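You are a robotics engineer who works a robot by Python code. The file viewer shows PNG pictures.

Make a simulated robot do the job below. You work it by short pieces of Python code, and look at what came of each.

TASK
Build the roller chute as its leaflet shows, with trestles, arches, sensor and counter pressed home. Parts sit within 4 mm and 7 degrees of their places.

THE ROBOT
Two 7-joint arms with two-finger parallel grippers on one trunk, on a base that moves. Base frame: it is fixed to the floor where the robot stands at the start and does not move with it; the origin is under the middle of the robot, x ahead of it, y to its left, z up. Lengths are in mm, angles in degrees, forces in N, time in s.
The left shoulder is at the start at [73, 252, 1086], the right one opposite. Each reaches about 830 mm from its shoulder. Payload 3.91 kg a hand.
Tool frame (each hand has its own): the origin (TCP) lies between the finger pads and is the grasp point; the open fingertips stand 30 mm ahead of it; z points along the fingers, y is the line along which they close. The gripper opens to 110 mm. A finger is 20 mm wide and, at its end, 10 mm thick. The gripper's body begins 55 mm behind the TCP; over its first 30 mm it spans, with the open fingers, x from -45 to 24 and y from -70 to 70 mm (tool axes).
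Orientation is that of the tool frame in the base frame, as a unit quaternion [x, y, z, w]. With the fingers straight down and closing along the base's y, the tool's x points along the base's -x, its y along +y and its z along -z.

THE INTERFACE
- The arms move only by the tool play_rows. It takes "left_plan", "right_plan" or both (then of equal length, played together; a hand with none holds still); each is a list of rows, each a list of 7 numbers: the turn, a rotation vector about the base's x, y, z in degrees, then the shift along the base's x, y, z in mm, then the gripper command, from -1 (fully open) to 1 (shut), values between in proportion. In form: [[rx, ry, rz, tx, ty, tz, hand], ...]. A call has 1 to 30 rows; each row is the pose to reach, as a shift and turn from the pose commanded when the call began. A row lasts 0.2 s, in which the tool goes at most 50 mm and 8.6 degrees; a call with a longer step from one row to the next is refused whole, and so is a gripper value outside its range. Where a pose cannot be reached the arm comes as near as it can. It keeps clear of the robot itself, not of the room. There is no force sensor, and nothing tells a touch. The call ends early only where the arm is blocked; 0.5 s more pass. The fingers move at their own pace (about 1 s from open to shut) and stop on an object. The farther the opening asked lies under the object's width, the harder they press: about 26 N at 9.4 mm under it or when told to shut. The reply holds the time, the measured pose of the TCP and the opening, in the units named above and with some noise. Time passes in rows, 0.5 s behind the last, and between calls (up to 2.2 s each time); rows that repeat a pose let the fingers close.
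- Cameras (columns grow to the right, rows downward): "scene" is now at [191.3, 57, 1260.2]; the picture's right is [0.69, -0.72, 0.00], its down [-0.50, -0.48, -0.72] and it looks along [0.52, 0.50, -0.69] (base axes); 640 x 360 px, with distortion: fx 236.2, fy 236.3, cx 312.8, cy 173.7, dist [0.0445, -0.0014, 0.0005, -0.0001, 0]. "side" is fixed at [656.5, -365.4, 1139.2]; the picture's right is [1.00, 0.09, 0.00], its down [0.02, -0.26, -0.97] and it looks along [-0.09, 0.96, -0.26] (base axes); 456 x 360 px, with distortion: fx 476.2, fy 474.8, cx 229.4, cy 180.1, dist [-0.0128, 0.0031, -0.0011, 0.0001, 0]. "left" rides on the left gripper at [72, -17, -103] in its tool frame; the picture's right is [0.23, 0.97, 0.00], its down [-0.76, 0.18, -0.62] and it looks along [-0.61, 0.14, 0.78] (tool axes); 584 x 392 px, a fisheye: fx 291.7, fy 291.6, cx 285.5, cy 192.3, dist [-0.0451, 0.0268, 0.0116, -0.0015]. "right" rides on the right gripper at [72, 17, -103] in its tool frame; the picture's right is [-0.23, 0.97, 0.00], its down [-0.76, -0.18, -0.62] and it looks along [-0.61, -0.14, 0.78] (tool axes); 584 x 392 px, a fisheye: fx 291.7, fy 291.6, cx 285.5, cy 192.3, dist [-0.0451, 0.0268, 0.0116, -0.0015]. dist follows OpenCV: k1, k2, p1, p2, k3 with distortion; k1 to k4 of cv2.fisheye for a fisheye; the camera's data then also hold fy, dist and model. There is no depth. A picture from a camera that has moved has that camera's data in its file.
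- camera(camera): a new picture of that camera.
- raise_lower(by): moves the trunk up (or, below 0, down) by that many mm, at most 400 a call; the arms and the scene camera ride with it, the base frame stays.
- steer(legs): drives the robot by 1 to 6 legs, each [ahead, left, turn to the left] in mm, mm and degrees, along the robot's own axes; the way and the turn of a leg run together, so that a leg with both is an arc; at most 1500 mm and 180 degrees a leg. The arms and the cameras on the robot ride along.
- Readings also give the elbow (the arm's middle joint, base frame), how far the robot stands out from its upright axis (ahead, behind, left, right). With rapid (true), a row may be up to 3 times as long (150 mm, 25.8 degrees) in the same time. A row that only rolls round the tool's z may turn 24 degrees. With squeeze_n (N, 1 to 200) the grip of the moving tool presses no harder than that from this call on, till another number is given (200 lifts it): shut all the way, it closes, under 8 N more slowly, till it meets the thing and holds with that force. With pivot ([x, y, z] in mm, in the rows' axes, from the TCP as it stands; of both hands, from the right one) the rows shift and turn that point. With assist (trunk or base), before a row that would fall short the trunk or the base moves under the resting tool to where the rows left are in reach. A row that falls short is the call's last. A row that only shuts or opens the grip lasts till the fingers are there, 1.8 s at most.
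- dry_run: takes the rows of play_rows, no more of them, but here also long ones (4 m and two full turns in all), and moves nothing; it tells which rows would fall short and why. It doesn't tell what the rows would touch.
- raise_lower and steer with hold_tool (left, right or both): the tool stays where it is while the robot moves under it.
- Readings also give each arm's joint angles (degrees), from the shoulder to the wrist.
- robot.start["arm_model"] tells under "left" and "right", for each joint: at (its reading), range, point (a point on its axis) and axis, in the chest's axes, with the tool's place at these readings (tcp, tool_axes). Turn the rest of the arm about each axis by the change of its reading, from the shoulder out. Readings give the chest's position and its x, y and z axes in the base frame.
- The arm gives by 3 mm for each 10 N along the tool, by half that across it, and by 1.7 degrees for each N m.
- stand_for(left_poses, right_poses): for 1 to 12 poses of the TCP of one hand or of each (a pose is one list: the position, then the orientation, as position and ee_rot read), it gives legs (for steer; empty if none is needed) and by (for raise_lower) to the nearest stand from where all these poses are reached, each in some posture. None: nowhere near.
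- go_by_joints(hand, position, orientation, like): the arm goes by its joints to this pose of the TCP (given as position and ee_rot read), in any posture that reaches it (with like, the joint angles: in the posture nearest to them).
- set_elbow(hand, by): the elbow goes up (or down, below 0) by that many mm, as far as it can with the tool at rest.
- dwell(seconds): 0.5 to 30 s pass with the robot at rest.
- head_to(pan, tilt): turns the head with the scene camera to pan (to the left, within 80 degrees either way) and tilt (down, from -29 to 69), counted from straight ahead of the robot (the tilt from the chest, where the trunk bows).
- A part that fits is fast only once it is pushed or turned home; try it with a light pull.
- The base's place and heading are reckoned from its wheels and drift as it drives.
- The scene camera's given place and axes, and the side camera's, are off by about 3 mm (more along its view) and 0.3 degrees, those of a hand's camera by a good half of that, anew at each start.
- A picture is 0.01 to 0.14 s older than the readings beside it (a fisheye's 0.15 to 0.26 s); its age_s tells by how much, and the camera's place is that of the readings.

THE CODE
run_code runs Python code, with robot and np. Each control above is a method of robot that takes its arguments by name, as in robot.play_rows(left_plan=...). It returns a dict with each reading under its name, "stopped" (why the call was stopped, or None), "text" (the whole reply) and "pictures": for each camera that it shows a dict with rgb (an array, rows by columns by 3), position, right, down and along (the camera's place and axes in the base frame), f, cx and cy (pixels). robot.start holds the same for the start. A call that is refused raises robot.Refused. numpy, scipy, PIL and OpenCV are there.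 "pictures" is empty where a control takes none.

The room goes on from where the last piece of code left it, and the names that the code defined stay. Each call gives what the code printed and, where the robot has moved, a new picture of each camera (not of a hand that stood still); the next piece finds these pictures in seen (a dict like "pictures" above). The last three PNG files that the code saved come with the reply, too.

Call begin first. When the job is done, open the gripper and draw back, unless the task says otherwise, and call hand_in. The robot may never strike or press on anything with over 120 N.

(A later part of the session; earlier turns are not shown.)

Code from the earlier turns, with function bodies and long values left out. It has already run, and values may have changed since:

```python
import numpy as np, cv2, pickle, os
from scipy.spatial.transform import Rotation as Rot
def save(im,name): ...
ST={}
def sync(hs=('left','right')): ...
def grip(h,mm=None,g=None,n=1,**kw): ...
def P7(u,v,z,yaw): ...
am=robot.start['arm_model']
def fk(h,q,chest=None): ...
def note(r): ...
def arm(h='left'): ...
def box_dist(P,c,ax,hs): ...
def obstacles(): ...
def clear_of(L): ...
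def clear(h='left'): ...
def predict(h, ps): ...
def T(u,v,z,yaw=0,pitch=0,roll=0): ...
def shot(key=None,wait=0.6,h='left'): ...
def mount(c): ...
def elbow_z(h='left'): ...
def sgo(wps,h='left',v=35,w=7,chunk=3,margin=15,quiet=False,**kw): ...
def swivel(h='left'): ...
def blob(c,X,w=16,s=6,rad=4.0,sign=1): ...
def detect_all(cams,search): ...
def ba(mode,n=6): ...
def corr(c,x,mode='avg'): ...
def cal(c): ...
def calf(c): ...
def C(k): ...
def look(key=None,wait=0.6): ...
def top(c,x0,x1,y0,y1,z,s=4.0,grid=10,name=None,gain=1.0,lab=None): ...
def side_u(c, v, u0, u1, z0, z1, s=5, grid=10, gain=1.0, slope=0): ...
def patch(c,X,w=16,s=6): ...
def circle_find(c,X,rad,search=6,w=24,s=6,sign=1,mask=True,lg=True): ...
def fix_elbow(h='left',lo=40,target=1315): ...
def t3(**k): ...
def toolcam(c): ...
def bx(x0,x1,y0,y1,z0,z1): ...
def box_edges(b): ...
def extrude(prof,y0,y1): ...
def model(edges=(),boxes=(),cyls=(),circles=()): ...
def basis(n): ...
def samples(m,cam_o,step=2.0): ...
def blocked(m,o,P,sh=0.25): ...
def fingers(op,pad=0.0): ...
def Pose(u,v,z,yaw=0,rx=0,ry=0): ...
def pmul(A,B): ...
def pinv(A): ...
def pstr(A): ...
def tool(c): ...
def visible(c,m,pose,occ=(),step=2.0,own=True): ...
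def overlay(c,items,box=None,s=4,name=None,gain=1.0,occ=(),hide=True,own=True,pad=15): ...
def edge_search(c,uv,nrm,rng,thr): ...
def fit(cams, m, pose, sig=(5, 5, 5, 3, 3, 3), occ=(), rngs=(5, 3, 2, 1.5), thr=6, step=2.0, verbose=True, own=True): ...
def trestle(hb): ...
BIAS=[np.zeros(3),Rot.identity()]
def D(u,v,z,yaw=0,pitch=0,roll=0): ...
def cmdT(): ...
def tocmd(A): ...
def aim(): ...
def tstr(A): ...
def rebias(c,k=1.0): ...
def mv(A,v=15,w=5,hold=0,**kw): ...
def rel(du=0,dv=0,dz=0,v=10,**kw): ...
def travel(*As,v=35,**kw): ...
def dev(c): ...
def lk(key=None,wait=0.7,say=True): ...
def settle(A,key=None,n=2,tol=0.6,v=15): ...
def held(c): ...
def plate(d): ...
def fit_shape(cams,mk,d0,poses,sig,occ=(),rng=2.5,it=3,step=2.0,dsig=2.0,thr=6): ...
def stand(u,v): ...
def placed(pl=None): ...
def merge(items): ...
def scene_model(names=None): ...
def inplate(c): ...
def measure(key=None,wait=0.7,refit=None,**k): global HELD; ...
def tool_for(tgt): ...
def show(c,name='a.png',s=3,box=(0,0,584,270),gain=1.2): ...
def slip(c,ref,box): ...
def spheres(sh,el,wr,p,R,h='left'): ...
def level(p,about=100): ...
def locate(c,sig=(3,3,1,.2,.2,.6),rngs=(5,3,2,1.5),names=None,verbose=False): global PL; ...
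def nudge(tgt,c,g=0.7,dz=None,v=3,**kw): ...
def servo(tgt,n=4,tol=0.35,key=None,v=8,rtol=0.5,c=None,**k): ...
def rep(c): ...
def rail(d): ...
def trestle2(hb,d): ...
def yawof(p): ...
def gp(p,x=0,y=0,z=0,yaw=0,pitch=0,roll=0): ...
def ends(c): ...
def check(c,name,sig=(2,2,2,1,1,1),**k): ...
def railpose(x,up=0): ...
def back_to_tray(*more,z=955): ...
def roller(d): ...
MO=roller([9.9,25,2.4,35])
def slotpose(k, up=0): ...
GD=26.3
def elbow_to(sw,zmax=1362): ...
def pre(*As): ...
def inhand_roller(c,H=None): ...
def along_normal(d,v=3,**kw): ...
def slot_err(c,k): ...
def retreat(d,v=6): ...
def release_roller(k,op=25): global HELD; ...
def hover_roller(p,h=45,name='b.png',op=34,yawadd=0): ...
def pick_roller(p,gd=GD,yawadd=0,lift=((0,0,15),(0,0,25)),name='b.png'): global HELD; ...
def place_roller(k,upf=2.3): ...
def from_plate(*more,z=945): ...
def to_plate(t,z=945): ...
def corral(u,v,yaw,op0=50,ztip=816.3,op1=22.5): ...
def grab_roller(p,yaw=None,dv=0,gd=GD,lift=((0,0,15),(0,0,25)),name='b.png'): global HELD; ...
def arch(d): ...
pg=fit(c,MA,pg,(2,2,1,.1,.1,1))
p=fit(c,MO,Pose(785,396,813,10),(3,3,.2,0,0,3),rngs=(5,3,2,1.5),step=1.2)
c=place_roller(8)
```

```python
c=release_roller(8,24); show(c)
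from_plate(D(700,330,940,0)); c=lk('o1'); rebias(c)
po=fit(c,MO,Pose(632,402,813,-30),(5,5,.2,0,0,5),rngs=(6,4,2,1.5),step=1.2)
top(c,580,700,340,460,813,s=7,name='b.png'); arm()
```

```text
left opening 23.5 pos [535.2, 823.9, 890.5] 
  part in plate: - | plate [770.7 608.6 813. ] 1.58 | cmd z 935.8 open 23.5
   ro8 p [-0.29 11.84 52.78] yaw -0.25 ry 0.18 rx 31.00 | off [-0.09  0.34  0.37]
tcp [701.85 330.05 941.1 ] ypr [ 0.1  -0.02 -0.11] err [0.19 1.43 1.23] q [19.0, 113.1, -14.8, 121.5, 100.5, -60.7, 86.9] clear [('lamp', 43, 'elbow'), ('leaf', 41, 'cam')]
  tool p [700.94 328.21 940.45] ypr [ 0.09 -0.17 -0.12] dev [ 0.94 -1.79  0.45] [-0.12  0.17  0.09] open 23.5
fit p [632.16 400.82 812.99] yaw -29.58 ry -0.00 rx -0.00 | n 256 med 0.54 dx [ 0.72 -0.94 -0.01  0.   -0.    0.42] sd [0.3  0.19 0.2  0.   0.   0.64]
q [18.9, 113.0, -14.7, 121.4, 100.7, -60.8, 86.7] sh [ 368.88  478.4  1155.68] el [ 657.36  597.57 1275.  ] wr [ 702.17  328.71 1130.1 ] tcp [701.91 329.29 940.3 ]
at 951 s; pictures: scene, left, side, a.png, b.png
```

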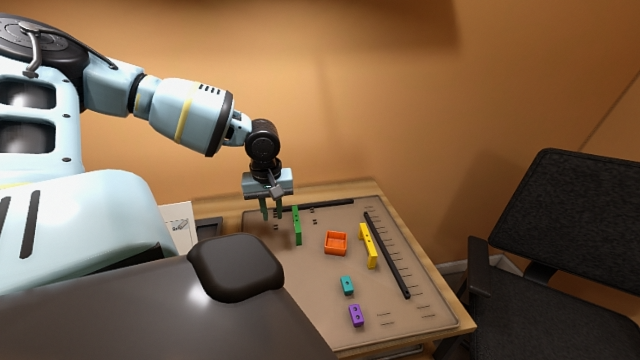

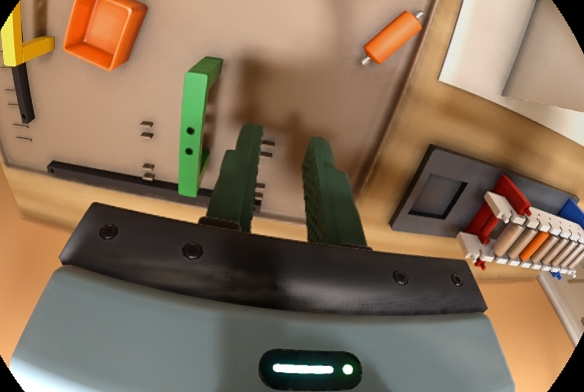

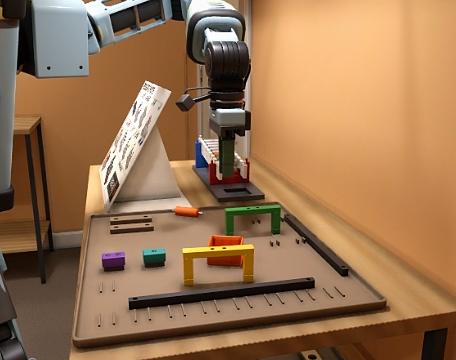

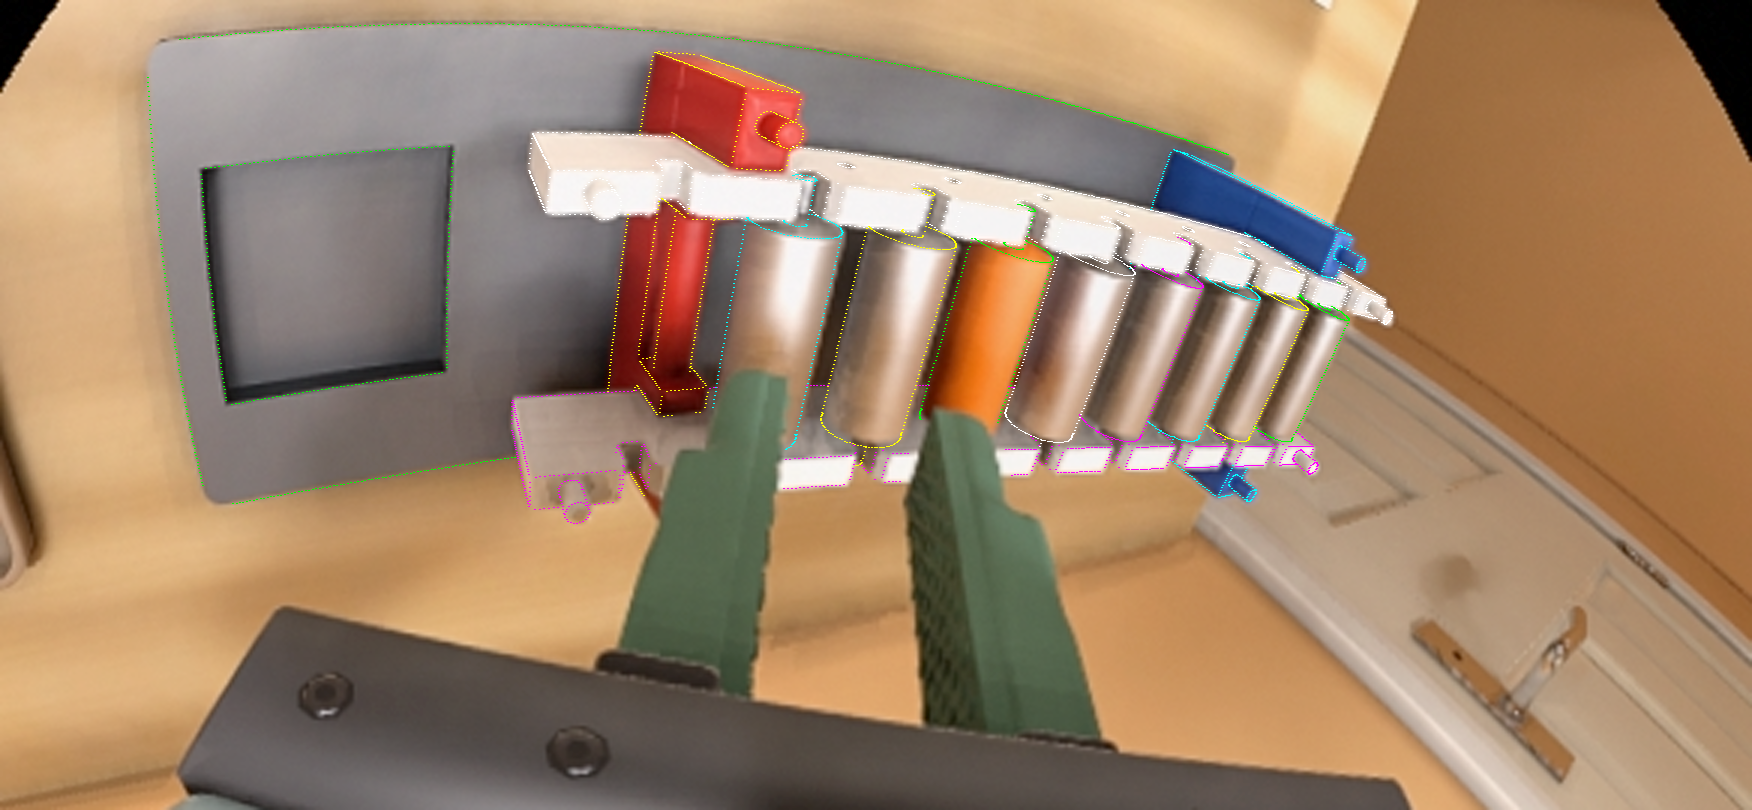

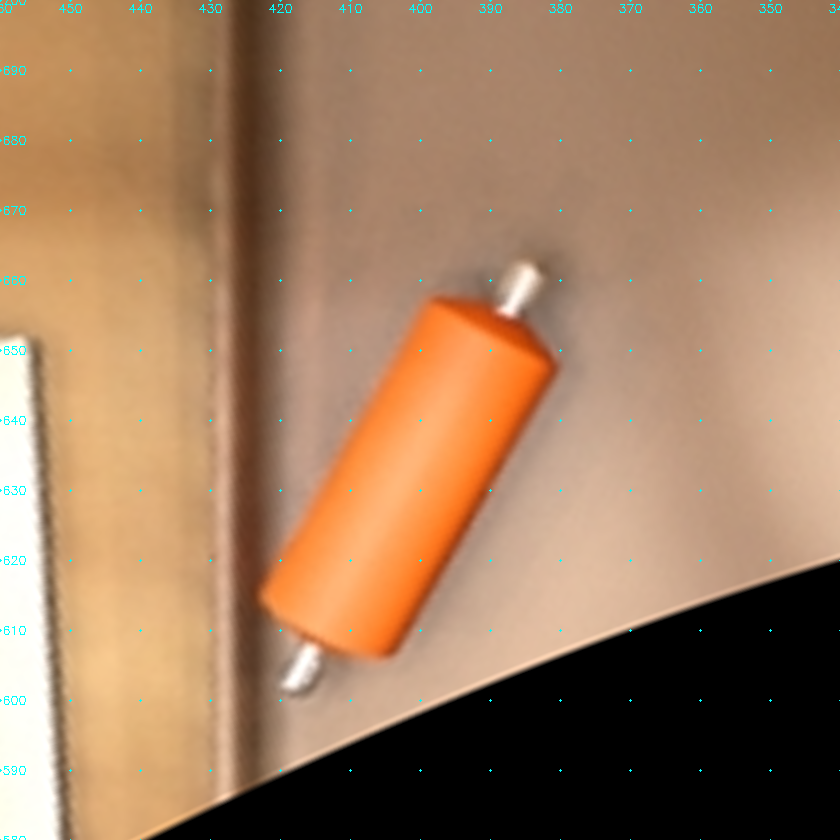

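```python
travel(D(690,300,940,0)); stand(122,250); travel(D(660,280,930,-25)); c=lk('o2'); rebias(c)
po=fit(c,MO,po,(4,4,.2,0,0,2),rngs=(6,4,2,1.5),step=1.2); arm(); print(am['left']['range'])
def gtip(p,x,y,z,yaw=0,pitch=0,roll=0,ahead=26.3):
    A=gp(p,x,y,z,yaw,pitch,roll); return (A[0]-A[1].apply([0,0,ahead]),A[1])
for pit,rol in[(0,0),(0,10),(-15,0),(-20,0),(-25,0),(-15,8),(-20,8)]:
    print(pit,rol); pre(gtip(po,7,0,45,0,pit,rol),gtip(po,7,0,0,0,pit,rol))
```

```text
tcp [690.47 299.91 940.8 ] ypr [ 0.21 -0.11  0.02] err [-0.25 -0.49  1.38] q [7.3, 113.7, -2.0, 120.7, 100.6, -61.2, 91.2] clear [('leaf', 70, 'fore')]
walk [[132.9301551806964, -74.50700313717368, 0]] None -> [124.74 251.35   0.  ] -41.1
tcp [659.47 278.82 930.3 ] ypr [-25.21   0.24  -0.22] err [-0.53 -1.18  0.3 ] q [40.5, 126.4, -50.4, 136.4, 97.1, -44.8, 56.9] clear [('lamp', 51, 'elbow')]
  tool p [659.23 278.81 930.17] ypr [-25.01  -0.06  -0.19] dev [-0.77 -1.19  0.17] [-0.15  0.14 -0.01] open 23.5
fit p [631.34 402.74 813.  ] yaw -30.04 ry -0.00 rx 0.00 | n 215 med 0.37 dx [-1.65  1.27  0.   -0.   -0.   -0.46] sd [0.32 0.22 0.2  0.   0.   0.62]
q [40.4, 126.4, -50.2, 136.4, 97.2, -45.0, 57.1] sh [ 370.94  326.94 1156.42] el [ 599.66  493.77 1333.92] wr [ 659.21  279.62 1119.73] tcp [659.53 278.69 930.2 ]
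[[-66.0, 170.0], [-23.0, 147.0], [-147.0, 147.0], [2.0, 144.0], [-164.0, 164.0], [-115.0, 115.0], [-172.0, 172.0]]
0 0
  predicted {'lamp': (48, 'elbow'), 'leaflet': (-27, 'fore'), 'stand': (23, 'finger'), 'wall': (225, 'body')} q [ 44. 124. -85. 134.  70. -25.  54.] err 0.4
0 10
  predicted {'lamp': (41, 'elbow'), 'leaflet': (-19, 'fore'), 'stand': (24, 'finger'), 'wall': (226, 'body')} q [ 40. 121. -78. 139.  55. -39.  74.] err 0.4
-15 0
  predicted {'lamp': (50, 'elbow'), 'leaflet': (-1, 'fore'), 'stand': (24, 'finger'), 'wall': (204, 'fore')} q [ 39. 120. -74. 126. 101. -40.  31.] err 0.5
-20 0
  predicted {'lamp': (51, 'elbow'), 'leaflet': (10, 'fore'), 'stand': (24, 'finger'), 'wall': (188, 'fore')} q [ 38. 117. -71. 123. 106. -46.  28.] err 0.4
-25 0
  predicted {'lamp': (52, 'elbow'), 'leaflet': (21, 'fore'), 'stand': (24, 'finger'), 'wall': (173, 'fore')} q [ 37. 115. -68. 119. 110. -53.  26.] err 0.4
-15 8
  predicted {'lamp': (48, 'elbow'), 'leaflet': (9, 'fore'), 'stand': (25, 'finger'), 'wall': (214, 'fore')} q [ 32. 119. -66. 129.  89. -44.  46.] err 0.5
-20 8
  predicted {'lamp': (50, 'elbow'), 'leaflet': (19, 'fore'), 'stand': (25, 'finger'), 'wall': (201, 'fore')} q [ 31. 117. -63. 126.  95. -50.  41.] err 0.4
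at 955 s; pictures: scene, right, left, side
```

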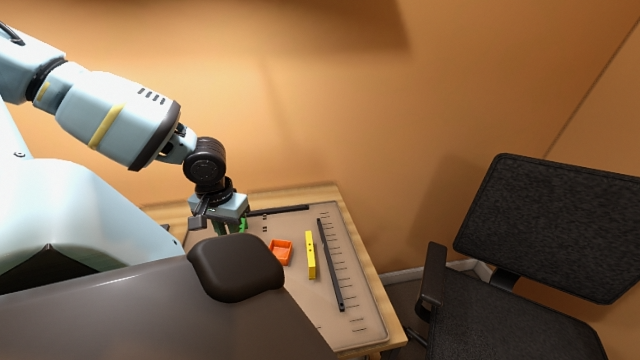

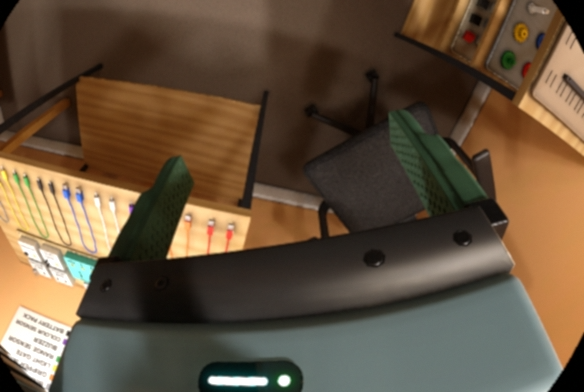

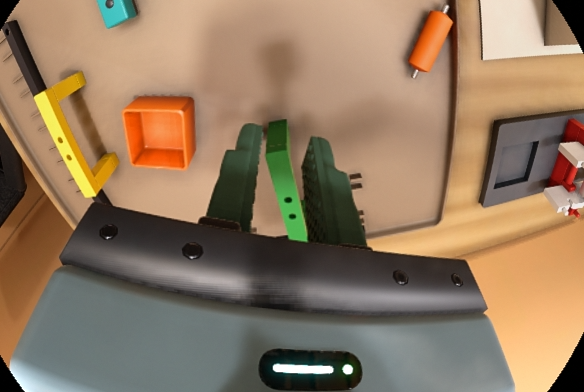

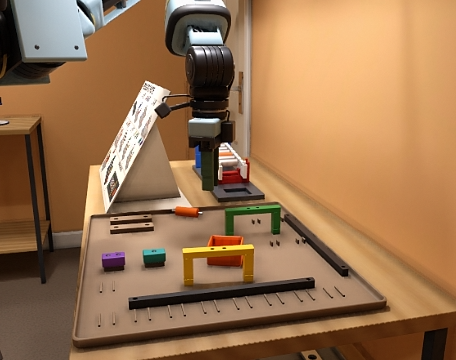

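```python
grip('left',28)
A=gtip(po,7,-45,70,0,-28,0); travel(A); arm(); print(swivel())
elbow_to(15,zmax=1350); arm()
pre(gtip(po,7,0,45,0,-28,0),gtip(po,7,0,0,0,-28,0))
```

```text
left opening 28.5 pos [533.7, 477.4, 930.3] 
tcp [626.15 353.75 906.2 ] ypr [-30.11 -27.69   0.07] err [-0.19 -1.54  0.15] q [38.0, 121.3, -57.6, 126.6, 116.6, -62.3, 30.3] clear [('lamp', 56, 'elbow'), ('leaf', 57, 'fore'), ('stan', 65, 'finger')]
q [38.0, 121.3, -57.6, 126.6, 116.6, -62.3, 30.3] sh [ 370.98  327.04 1156.39] el [ 618.91  492.58 1307.29] wr [ 702.3   309.12 1073.44] tcp [626.15 353.75 906.2 ]
(np.float64(41.18001019294871), np.float64(1109.1184836817536), np.float64(263.29424396051104), np.float64(1307.285493544096))
  elbow 1307 -> 1348 swivel 41 -> 24 {'lamp': (27, 'elbow'), 'leaflet': (63, 'cam'), 'stand': (65, 'finger'), 'wall': (188, 'fore')}
q [18.3, 130.2, -49.9, 126.8, 128.9, -49.4, 20.3] sh [ 371.38  327.33 1155.84] el [ 625.12  426.05 1349.54] wr [ 702.05  309.48 1074.25] tcp [626.05 353.79 906.2 ]
  predicted {'lamp': (33, 'elbow'), 'leaflet': (29, 'cam'), 'stand': (22, 'finger'), 'wall': (164, 'fore')} q [ 13. 119. -54. 117. 123. -45.  17.] err 0.4
at 960 s; pictures: scene, left, side
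```

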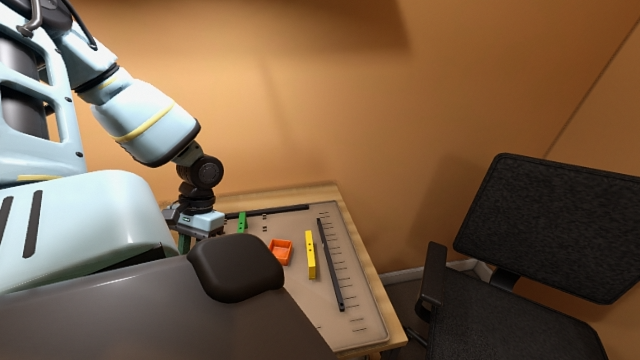

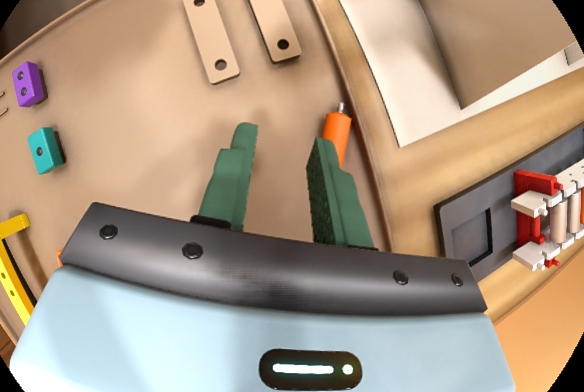

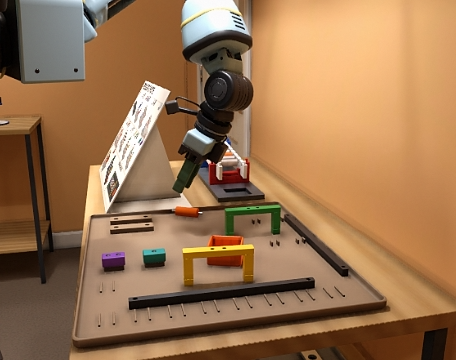

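```python
travel(gtip(po,7,-45,27,0,-28,0),gtip(po,7,0,25,0,-28,0),v=15)
c=lk(); rebias(c); po=fit(c,MO,po,(3,3,.2,0,0,2),rngs=(4,2,1.5),step=1.2); print(clear())
a=overlay(c,[(MO,po)],box=(220,40,380,200),s=5,gain=1.2); b=top(c,590,690,360,450,813,s=8); save(np.hstack([a,b]),'a.png')
```

```text
elbow 1350 -> 1318 swivel 24 -> 38 
tcp [649.3  392.97 861.8 ] ypr [-29.99 -27.8    0.09] err [ 0.43 -1.28  0.75] q [31.8, 118.4, -62.9, 119.1, 116.4, -55.3, 21.7] clear [('lamp', 79, 'elbow'), ('leaf', 34, 'cam'), ('stan', 23, 'finger')]
  tool p [649.04 392.63 861.56] ypr [-30.06 -27.87   0.14] dev [ 0.95 -0.42  0.35] [ 0.04 -0.17 -0.08] open 28.5
fit p [632.31 403.18 813.  ] yaw -29.68 ry -0.00 rx 0.00 | n 185 med 0.24 dx [ 0.61  0.86  0.   -0.    0.    0.36] sd [0.17 0.1  0.2  0.   0.   0.35]
{'lamp': (82, 'elbow'), 'leaflet': (34, 'cam'), 'stand': (24, 'finger'), 'wall': (164, 'fore')}
at 965 s; pictures: scene, left, side, a.png
```

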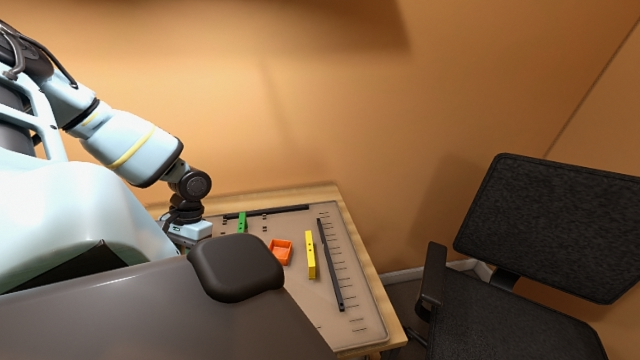

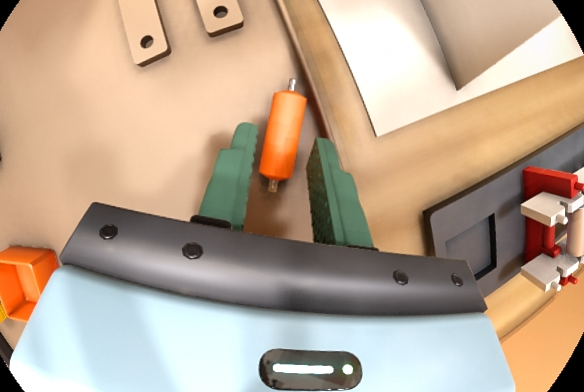

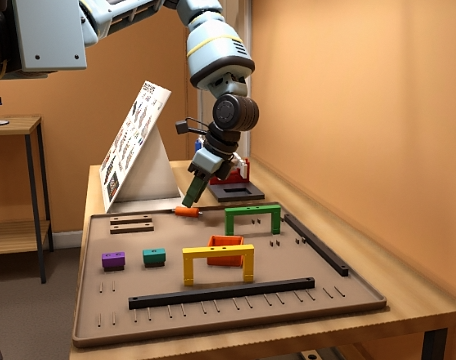

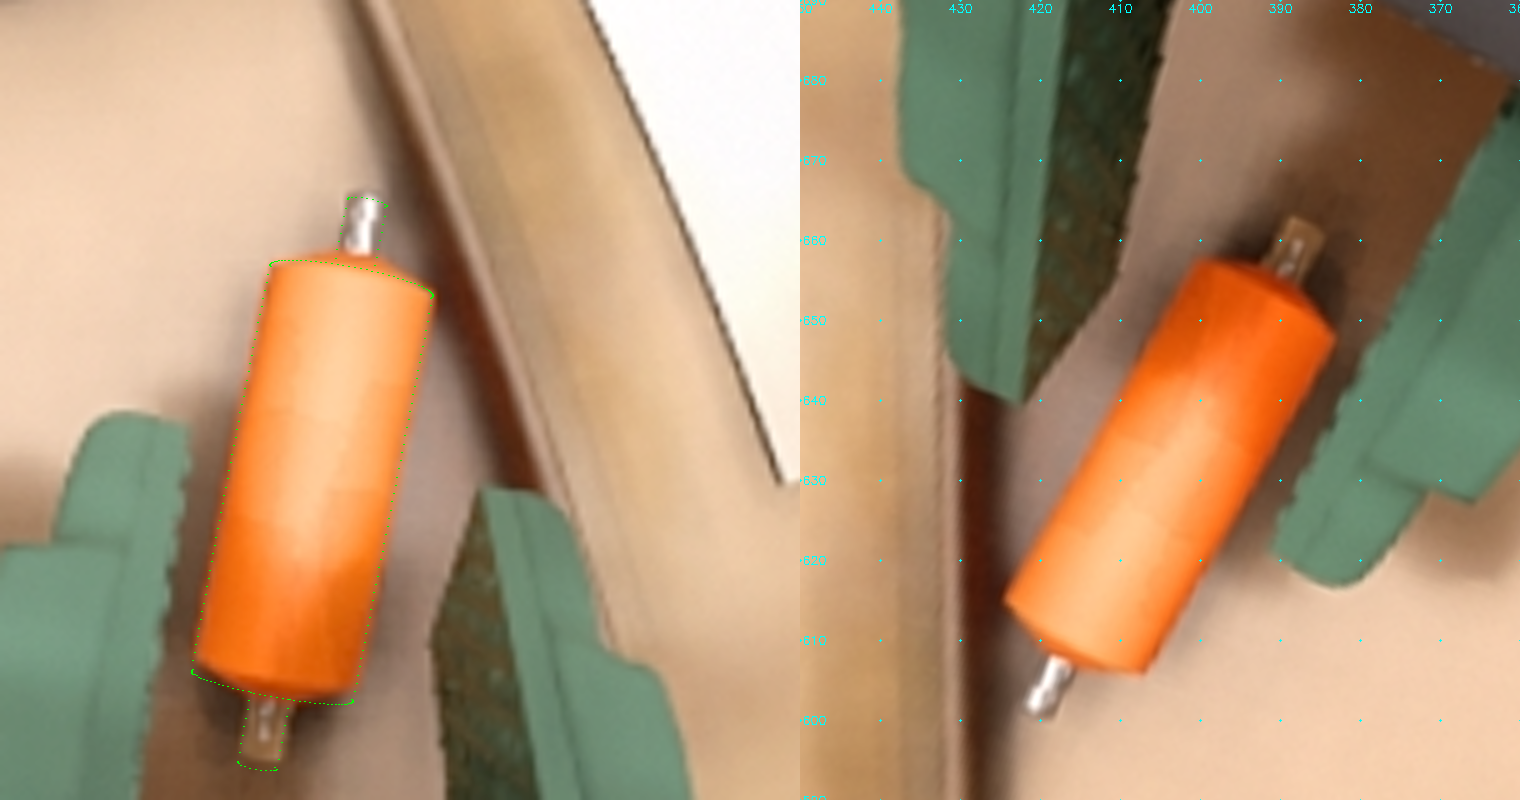

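```python
c=settle(gtip(po,7,-0.7,12,0,-28,0),n=0,v=6); print(clear())
c=settle(gtip(po,7,-0.7,4,0,-28,0),n=0,v=4)
c=settle(gtip(po,7,-0.7,0.6,0,-28,0),n=0,v=2); print(clear())
po=fit(c,MO,po,(2,2,.2,0,0,2),rngs=(3,2,1.5),step=1.2); print(pstr(pmul(pinv(tool(c)),po)))
grip('left',g=1,n=2); c=lk(); po=fit(c,MO,po,(2,2,.5,0,1,2),rngs=(3,2,1.5),step=1.2); HELD=(MO,pmul(pinv(tool(c)),po))
assert 17.5<ST['left_opening']<20
rel(dz=15,v=5); c=lk(); fit(c,MO,held(c)[1],(2,1,2,0,3,1),rngs=(3,2,1.5),step=1.2); print(pstr(held(c)[1]))
overlay(c,[held(c)],box=(220,60,380,220),s=5,gain=1.2,name='a.png')
```

```text
settled p [647.71 393.32 847.88] ypr [-29.62 -27.78   0.1 ] dev [-1.06  0.33 -0.34] [-0.03 -0.24  0.01] n 0
{'lamp': (93, 'elbow'), 'leaflet': (36, 'fore'), 'stand': (22, 'finger'), 'wall': (163, 'fore')}
  settled p [649.23 393.79 840.13] ypr [-29.74 -28.32  -0.1 ] dev [ 0.46  0.8  -0.09] [ 0.08  0.32 -0.01] n 0
  settled p [648.68 392.38 836.98] ypr [-29.74 -28.35  -0.08] dev [-0.09 -0.61  0.16] [ 0.11  0.34 -0.02] n 0
{'lamp': (103, 'elbow'), 'leaflet': (32, 'fore'), 'stand': (24, 'finger'), 'wall': (161, 'fore')}
fit p [631.87 403.48 813.02] yaw -29.63 ry 0.00 rx 0.00 | n 178 med 0.27 dx [-0.53  0.04  0.02 -0.    0.    0.05] sd [0.16 0.09 0.19 0.   0.   0.3 ]
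p [ 6.31  1.34 30.63] yaw 179.92 ry 28.35 rx -179.97
left opening 18.4 pos [486.8, 581.7, 836.8] 
  tool p [648.49 392.91 837.04] ypr [-29.65 -27.99   0.1 ] dev [-0.23  0.22  0.14] [ 0.02 -0.22 -0.01] open 18.4
fit p [630.95 403.01 813.02] yaw -29.56 ry 0.17 rx 0.00 | n 130 med 0.37 dx [-0.57 -0.86  0.01 -0.    0.17  0.06] sd [0.17 0.14 0.43 0.   0.91 0.39]
  tool p [648.54 391.99 851.52] ypr [-29.63 -28.05   0.1 ] dev [-0.18 -0.69 -0.37] [ 0.05 -0.18  0.02] open 18.4
fit p [630.51 402.29 827.33] yaw -29.88 ry 0.59 rx -0.00 | n 141 med 0.36 dx [-0.5  -0.06 -0.2  -0.    0.37 -0.34] sd [0.19 0.14 0.79 0.   1.69 0.35]
p [630.97 402.1  827.53] yaw -29.54 ry 0.22 rx -0.00
at 972 s; pictures: scene, left, side, a.png
```

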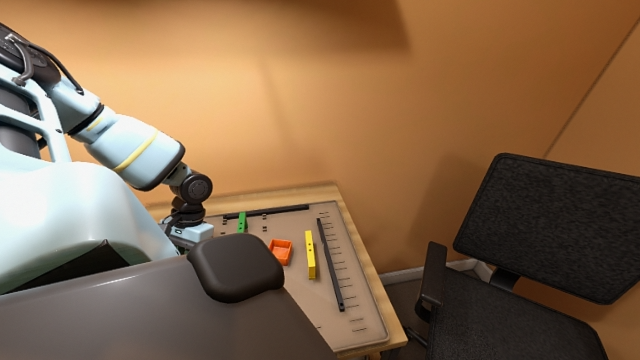

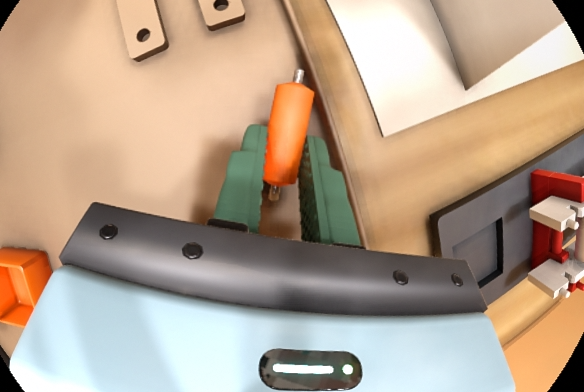

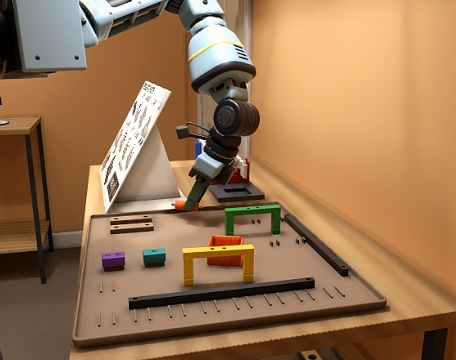

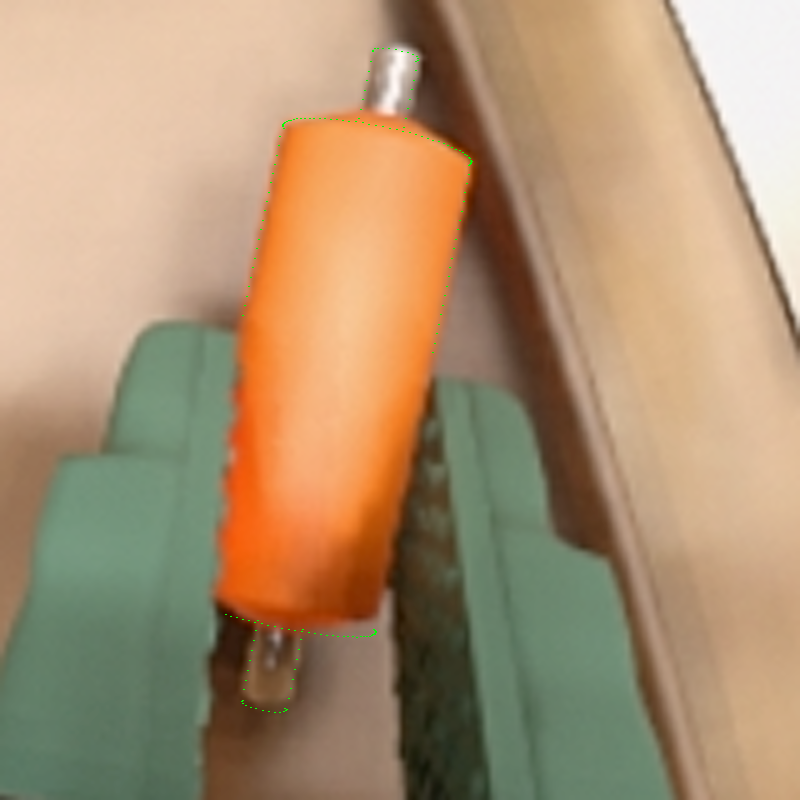

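```python
def tool_at(P): return pmul(P,pinv(HELD[1]))
P=Pose(578,275,813,-20)
travel(tool_at(Pose(600,345,850,-29.6)),tool_at(Pose(578,275,850,-20)),v=20)
c=settle(tool_at(Pose(578,275,821,-20)),n=1,v=8); c=settle(tool_at(Pose(578,275,815,-20)),n=0,v=3); c=settle(tool_at(Pose(578,275,812.7,-20)),n=0,v=2)
print(pstr(held(c)[1])); po=held(c)[1]
grip('left',24); HELD=None; po=Pose(po[0][0],po[0][1],813,-20); c=lk(); po=fit(c,MO,po,(2,2,.2,0,0,2),rngs=(3,2,1.5),step=1.2)
overlay(c,[(MO,po)],box=(150,0,450,260),s=4,gain=1.2,name='a.png')
```

```text
elbow 1283 -> 1300 swivel 33 -> 23 
tcp [597.37 268.48 874.7 ] ypr [-20.16 -27.55   0.16] err [ 0.29 -0.86  1.  ] q [8.6, 120.2, -30.2, 127.2, 124.0, -49.4, 46.7] clear [('lamp', 62, 'elbow'), ('leaf', 55, 'fore'), ('stan', 57, 'finger')]
  settled p [596.91 268.43 844.99] ypr [-19.99 -28.02   0.58] dev [ 0.    0.45 -0.09] [ 0.46  0.04 -0.12] n 1
  settled p [597.65 266.65 838.95] ypr [-19.9  -27.94   0.16] dev [ 0.74 -1.33 -0.13] [0.09 0.09 0.16] n 0
  settled p [595.97 267.51 837.79] ypr [-19.87 -27.94   0.14] dev [-0.94 -0.48  1.01] [0.07 0.1  0.19] n 0
p [576.99 274.49 813.75] yaw -19.81 ry 0.12 rx 0.03
left opening 23.5 pos [477.8, 447.0, 838.0] 
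  tool p [596.38 268.34 838.19] ypr [-19.92 -27.96   0.16] dev [-0.06  0.6   0.91] [0.06 0.06 0.04] open 23.5
fit p [577.48 275.32 813.03] yaw -20.07 ry 0.00 rx 0.00 | n 179 med 0.29 dx [ 0.17  0.94  0.03  0.    0.   -0.07] sd [0.15 0.09 0.19 0.   0.   0.28]
at 984 s; pictures: scene, left, side, a.png
```

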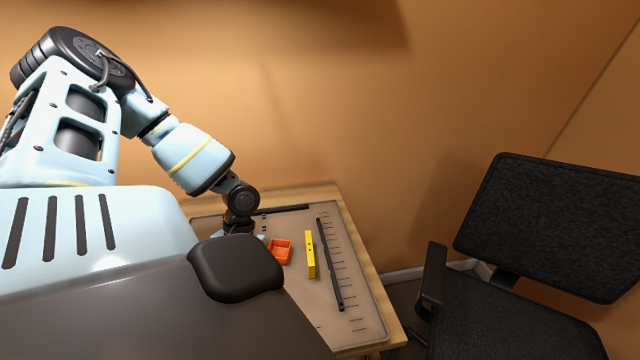

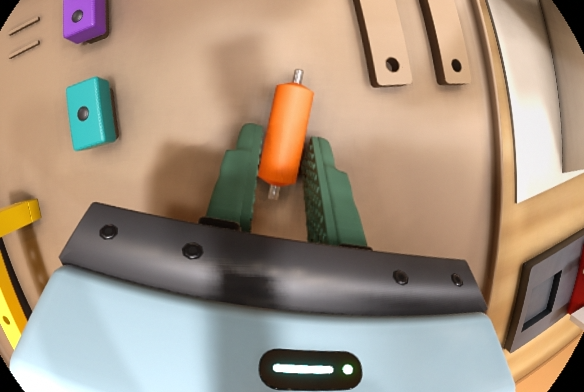

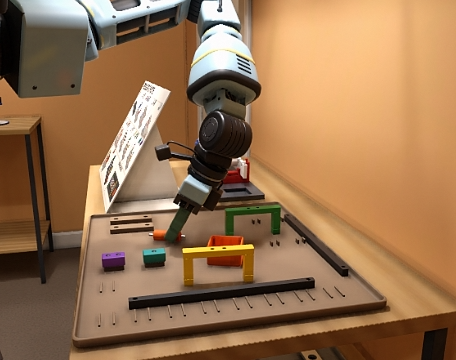

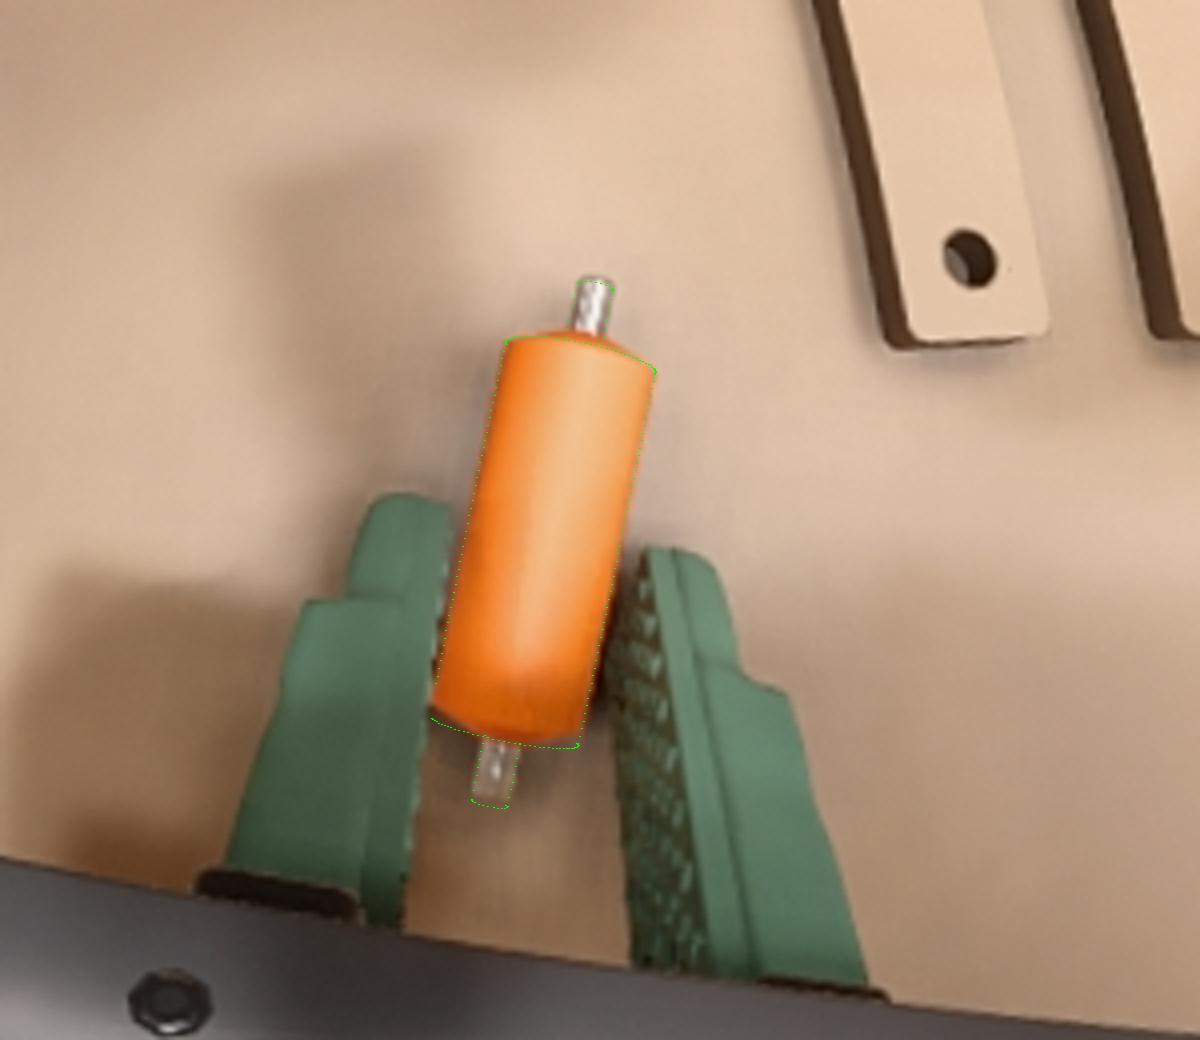

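```python
grip('left',32); rel(dz=30,v=10); pre(gp(po,0,0,GD+30),gp(po,0,0,GD))
po=hover_roller(po,h=30,op=32)
```

```text
left opening 31.5 pos [477.8, 447.1, 837.9] 
  predicted {'lamp': (18, 'elbow'), 'leaflet': (68, 'fore'), 'stand': (117, 'body'), 'wall': (202, 'elbow')} q [  2. 123. -36. 144.  48. -32. 115.] err 15.4
left opening 31.5 pos [479.2, 446.0, 868.6] 
tcp [583.24 273.52 868.  ] ypr [-19.92  -6.08   0.18] err [ 5.51 -3.72 -1.13] q [3.7, 132.0, -35.4, 143.6, 77.3, -23.2, 91.7] clear [('lamp', 30, 'elbow')]
  tool p [582.41 273.79 868.47] ypr [-19.94  -6.07   0.2 ] dev [ 4.93 -1.53 -0.86] [2.26 5.63 0.12] open 31.5
fit p [577.22 275.05 813.02] yaw -20.50 ry 0.00 rx -0.00 | n 209 med 0.30 dx [-0.15 -0.34 -0.02  0.    0.   -0.43] sd [0.19 0.11 0.2  0.   0.   0.39]
at 989 s; pictures: scene, left, side, b.png
```

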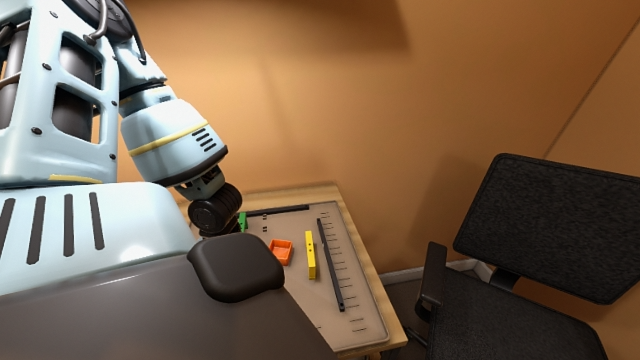

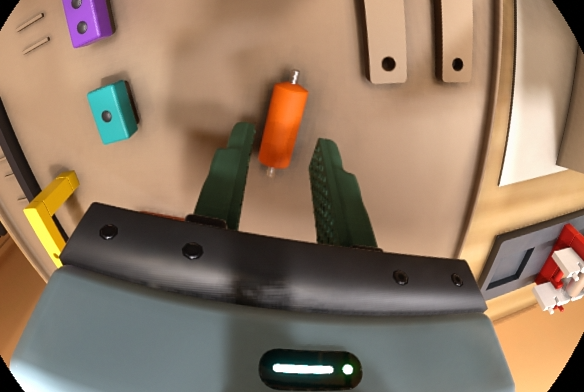

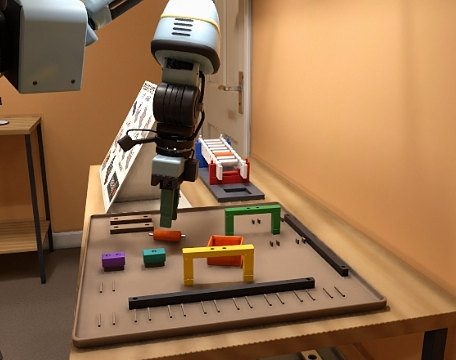

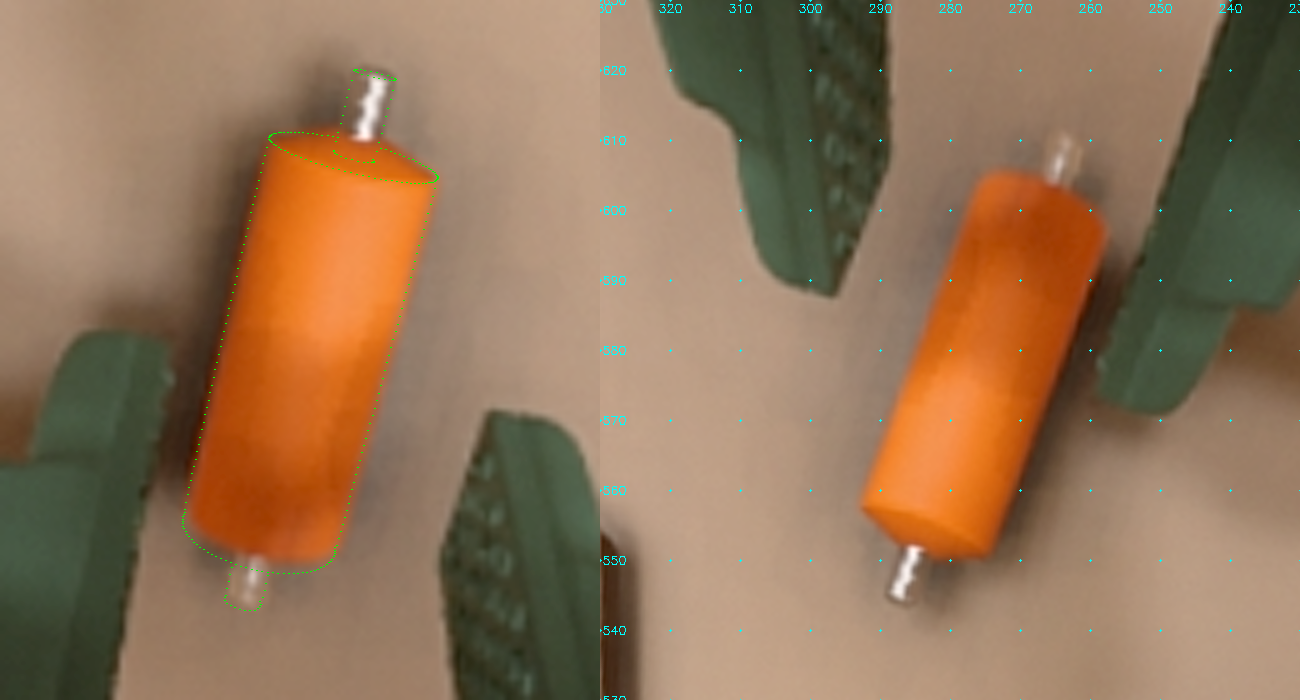

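```python
BIAS[0]=np.zeros(3); BIAS[1]=Rot.identity(); sync(['left'])
travel(D(620,260,900,-20,-8),D(680,130,935,-10)); stand(122,401); arm()
pre(gp(po,0,0,GD+70),gp(po,0,0,GD))
```

```text
elbow 1343 -> 1316 swivel 23 -> 35 
tcp [678.31 130.1  936.8 ] ypr [-10.18  -0.     0.  ] err [-1.69  0.1   1.8 ] q [0.4, 128.2, -3.5, 121.6, 109.3, -46.7, 81.0] clear [('lamp', 35, 'elbow')]
walk [[-131.18164508427142, 72.53880468120288, 0]] None -> [122.95 401.42   0.  ] -41.1
q [0.4, 128.2, -3.6, 121.6, 109.2, -46.7, 81.0] sh [ 369.45  474.49 1156.62] el [ 652.86  509.52 1330.1 ] wr [ 676.42  278.72 1126.46] tcp [676.1  278.62 935.  ]
  predicted {'lamp': (29, 'elbow'), 'leaflet': (67, 'fore'), 'stand': (119, 'body'), 'wall': (202, 'elbow')} q [-25. 138.   5. 132.  76. -31. 115.] err 0.0
at 995 s; pictures: scene, right, left, side
```

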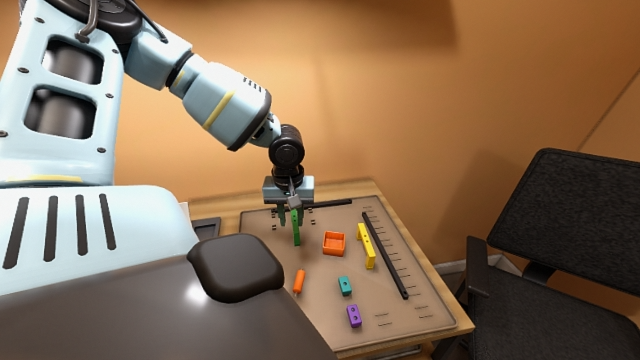

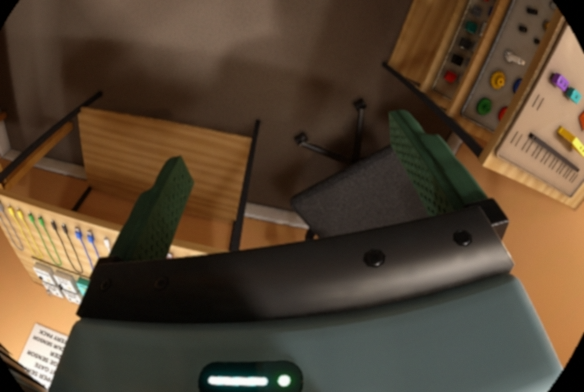

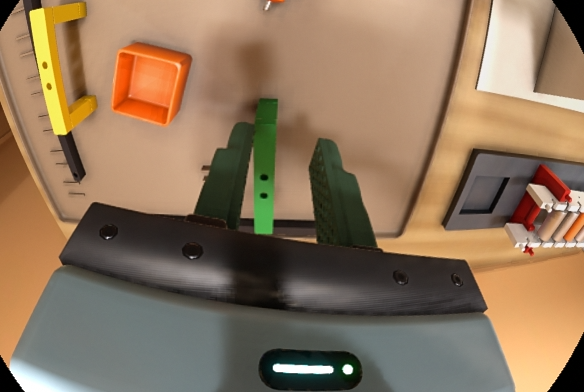

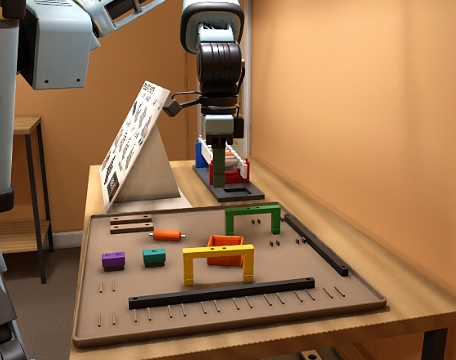

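```python
travel(D(630,275,905,-20),v=20); c=lk(); po=fit(c,MO,po,(5,5,.2,0,0,2),rngs=(6,4,2,1.5),step=1.2)
po=hover_roller(po,h=35,op=32)
```

```text
tcp [631.57 274.52 906.7 ] ypr [-20.05   0.11   0.  ] err [ 1.57 -0.48  1.7 ] q [-6.7, 131.3, -0.1, 128.3, 100.0, -40.4, 85.7] clear [('lamp', 47, 'elbow'), ('leaf', 76, 'fore')]
  tool p [629.96 274.73 906.82] ypr [-20.04   0.03  -0.1 ] dev [-0.04 -0.27  1.82] [-0.1   0.01 -0.04] open 31.5
fit p [576.14 274.23 813.01] yaw -20.25 ry 0.00 rx 0.00 | n 128 med 0.13 dx [-0.72 -1.15 -0.   -0.    0.    0.25] sd [0.33 0.13 0.2  0.   0.   0.53]
left opening 31.5 pos [507.3, 464.1, 907.4] 
tcp [576.45 274.05 875.4 ] ypr [-20.05   0.11   0.  ] err [ 0.31 -0.18  1.09] q [-16.9, 132.5, 7.5, 134.9, 84.4, -39.5, 106.7] clear [('lamp', 68, 'elbow'), ('leaf', 68, 'fore')]
  tool p [575.88 273.61 876.02] ypr [-20.     0.03  -0.11] dev [-0.26 -0.63  1.71] [-0.11  0.01  0.25] open 31.5
fit p [577.3  273.94 813.01] yaw -20.07 ry 0.00 rx 0.00 | n 211 med 0.29 dx [ 1.19  0.13 -0.01 -0.    0.    0.18] sd [0.19 0.12 0.2  0.   0.   0.39]
at 999 s; pictures: scene, left, side, b.png
```

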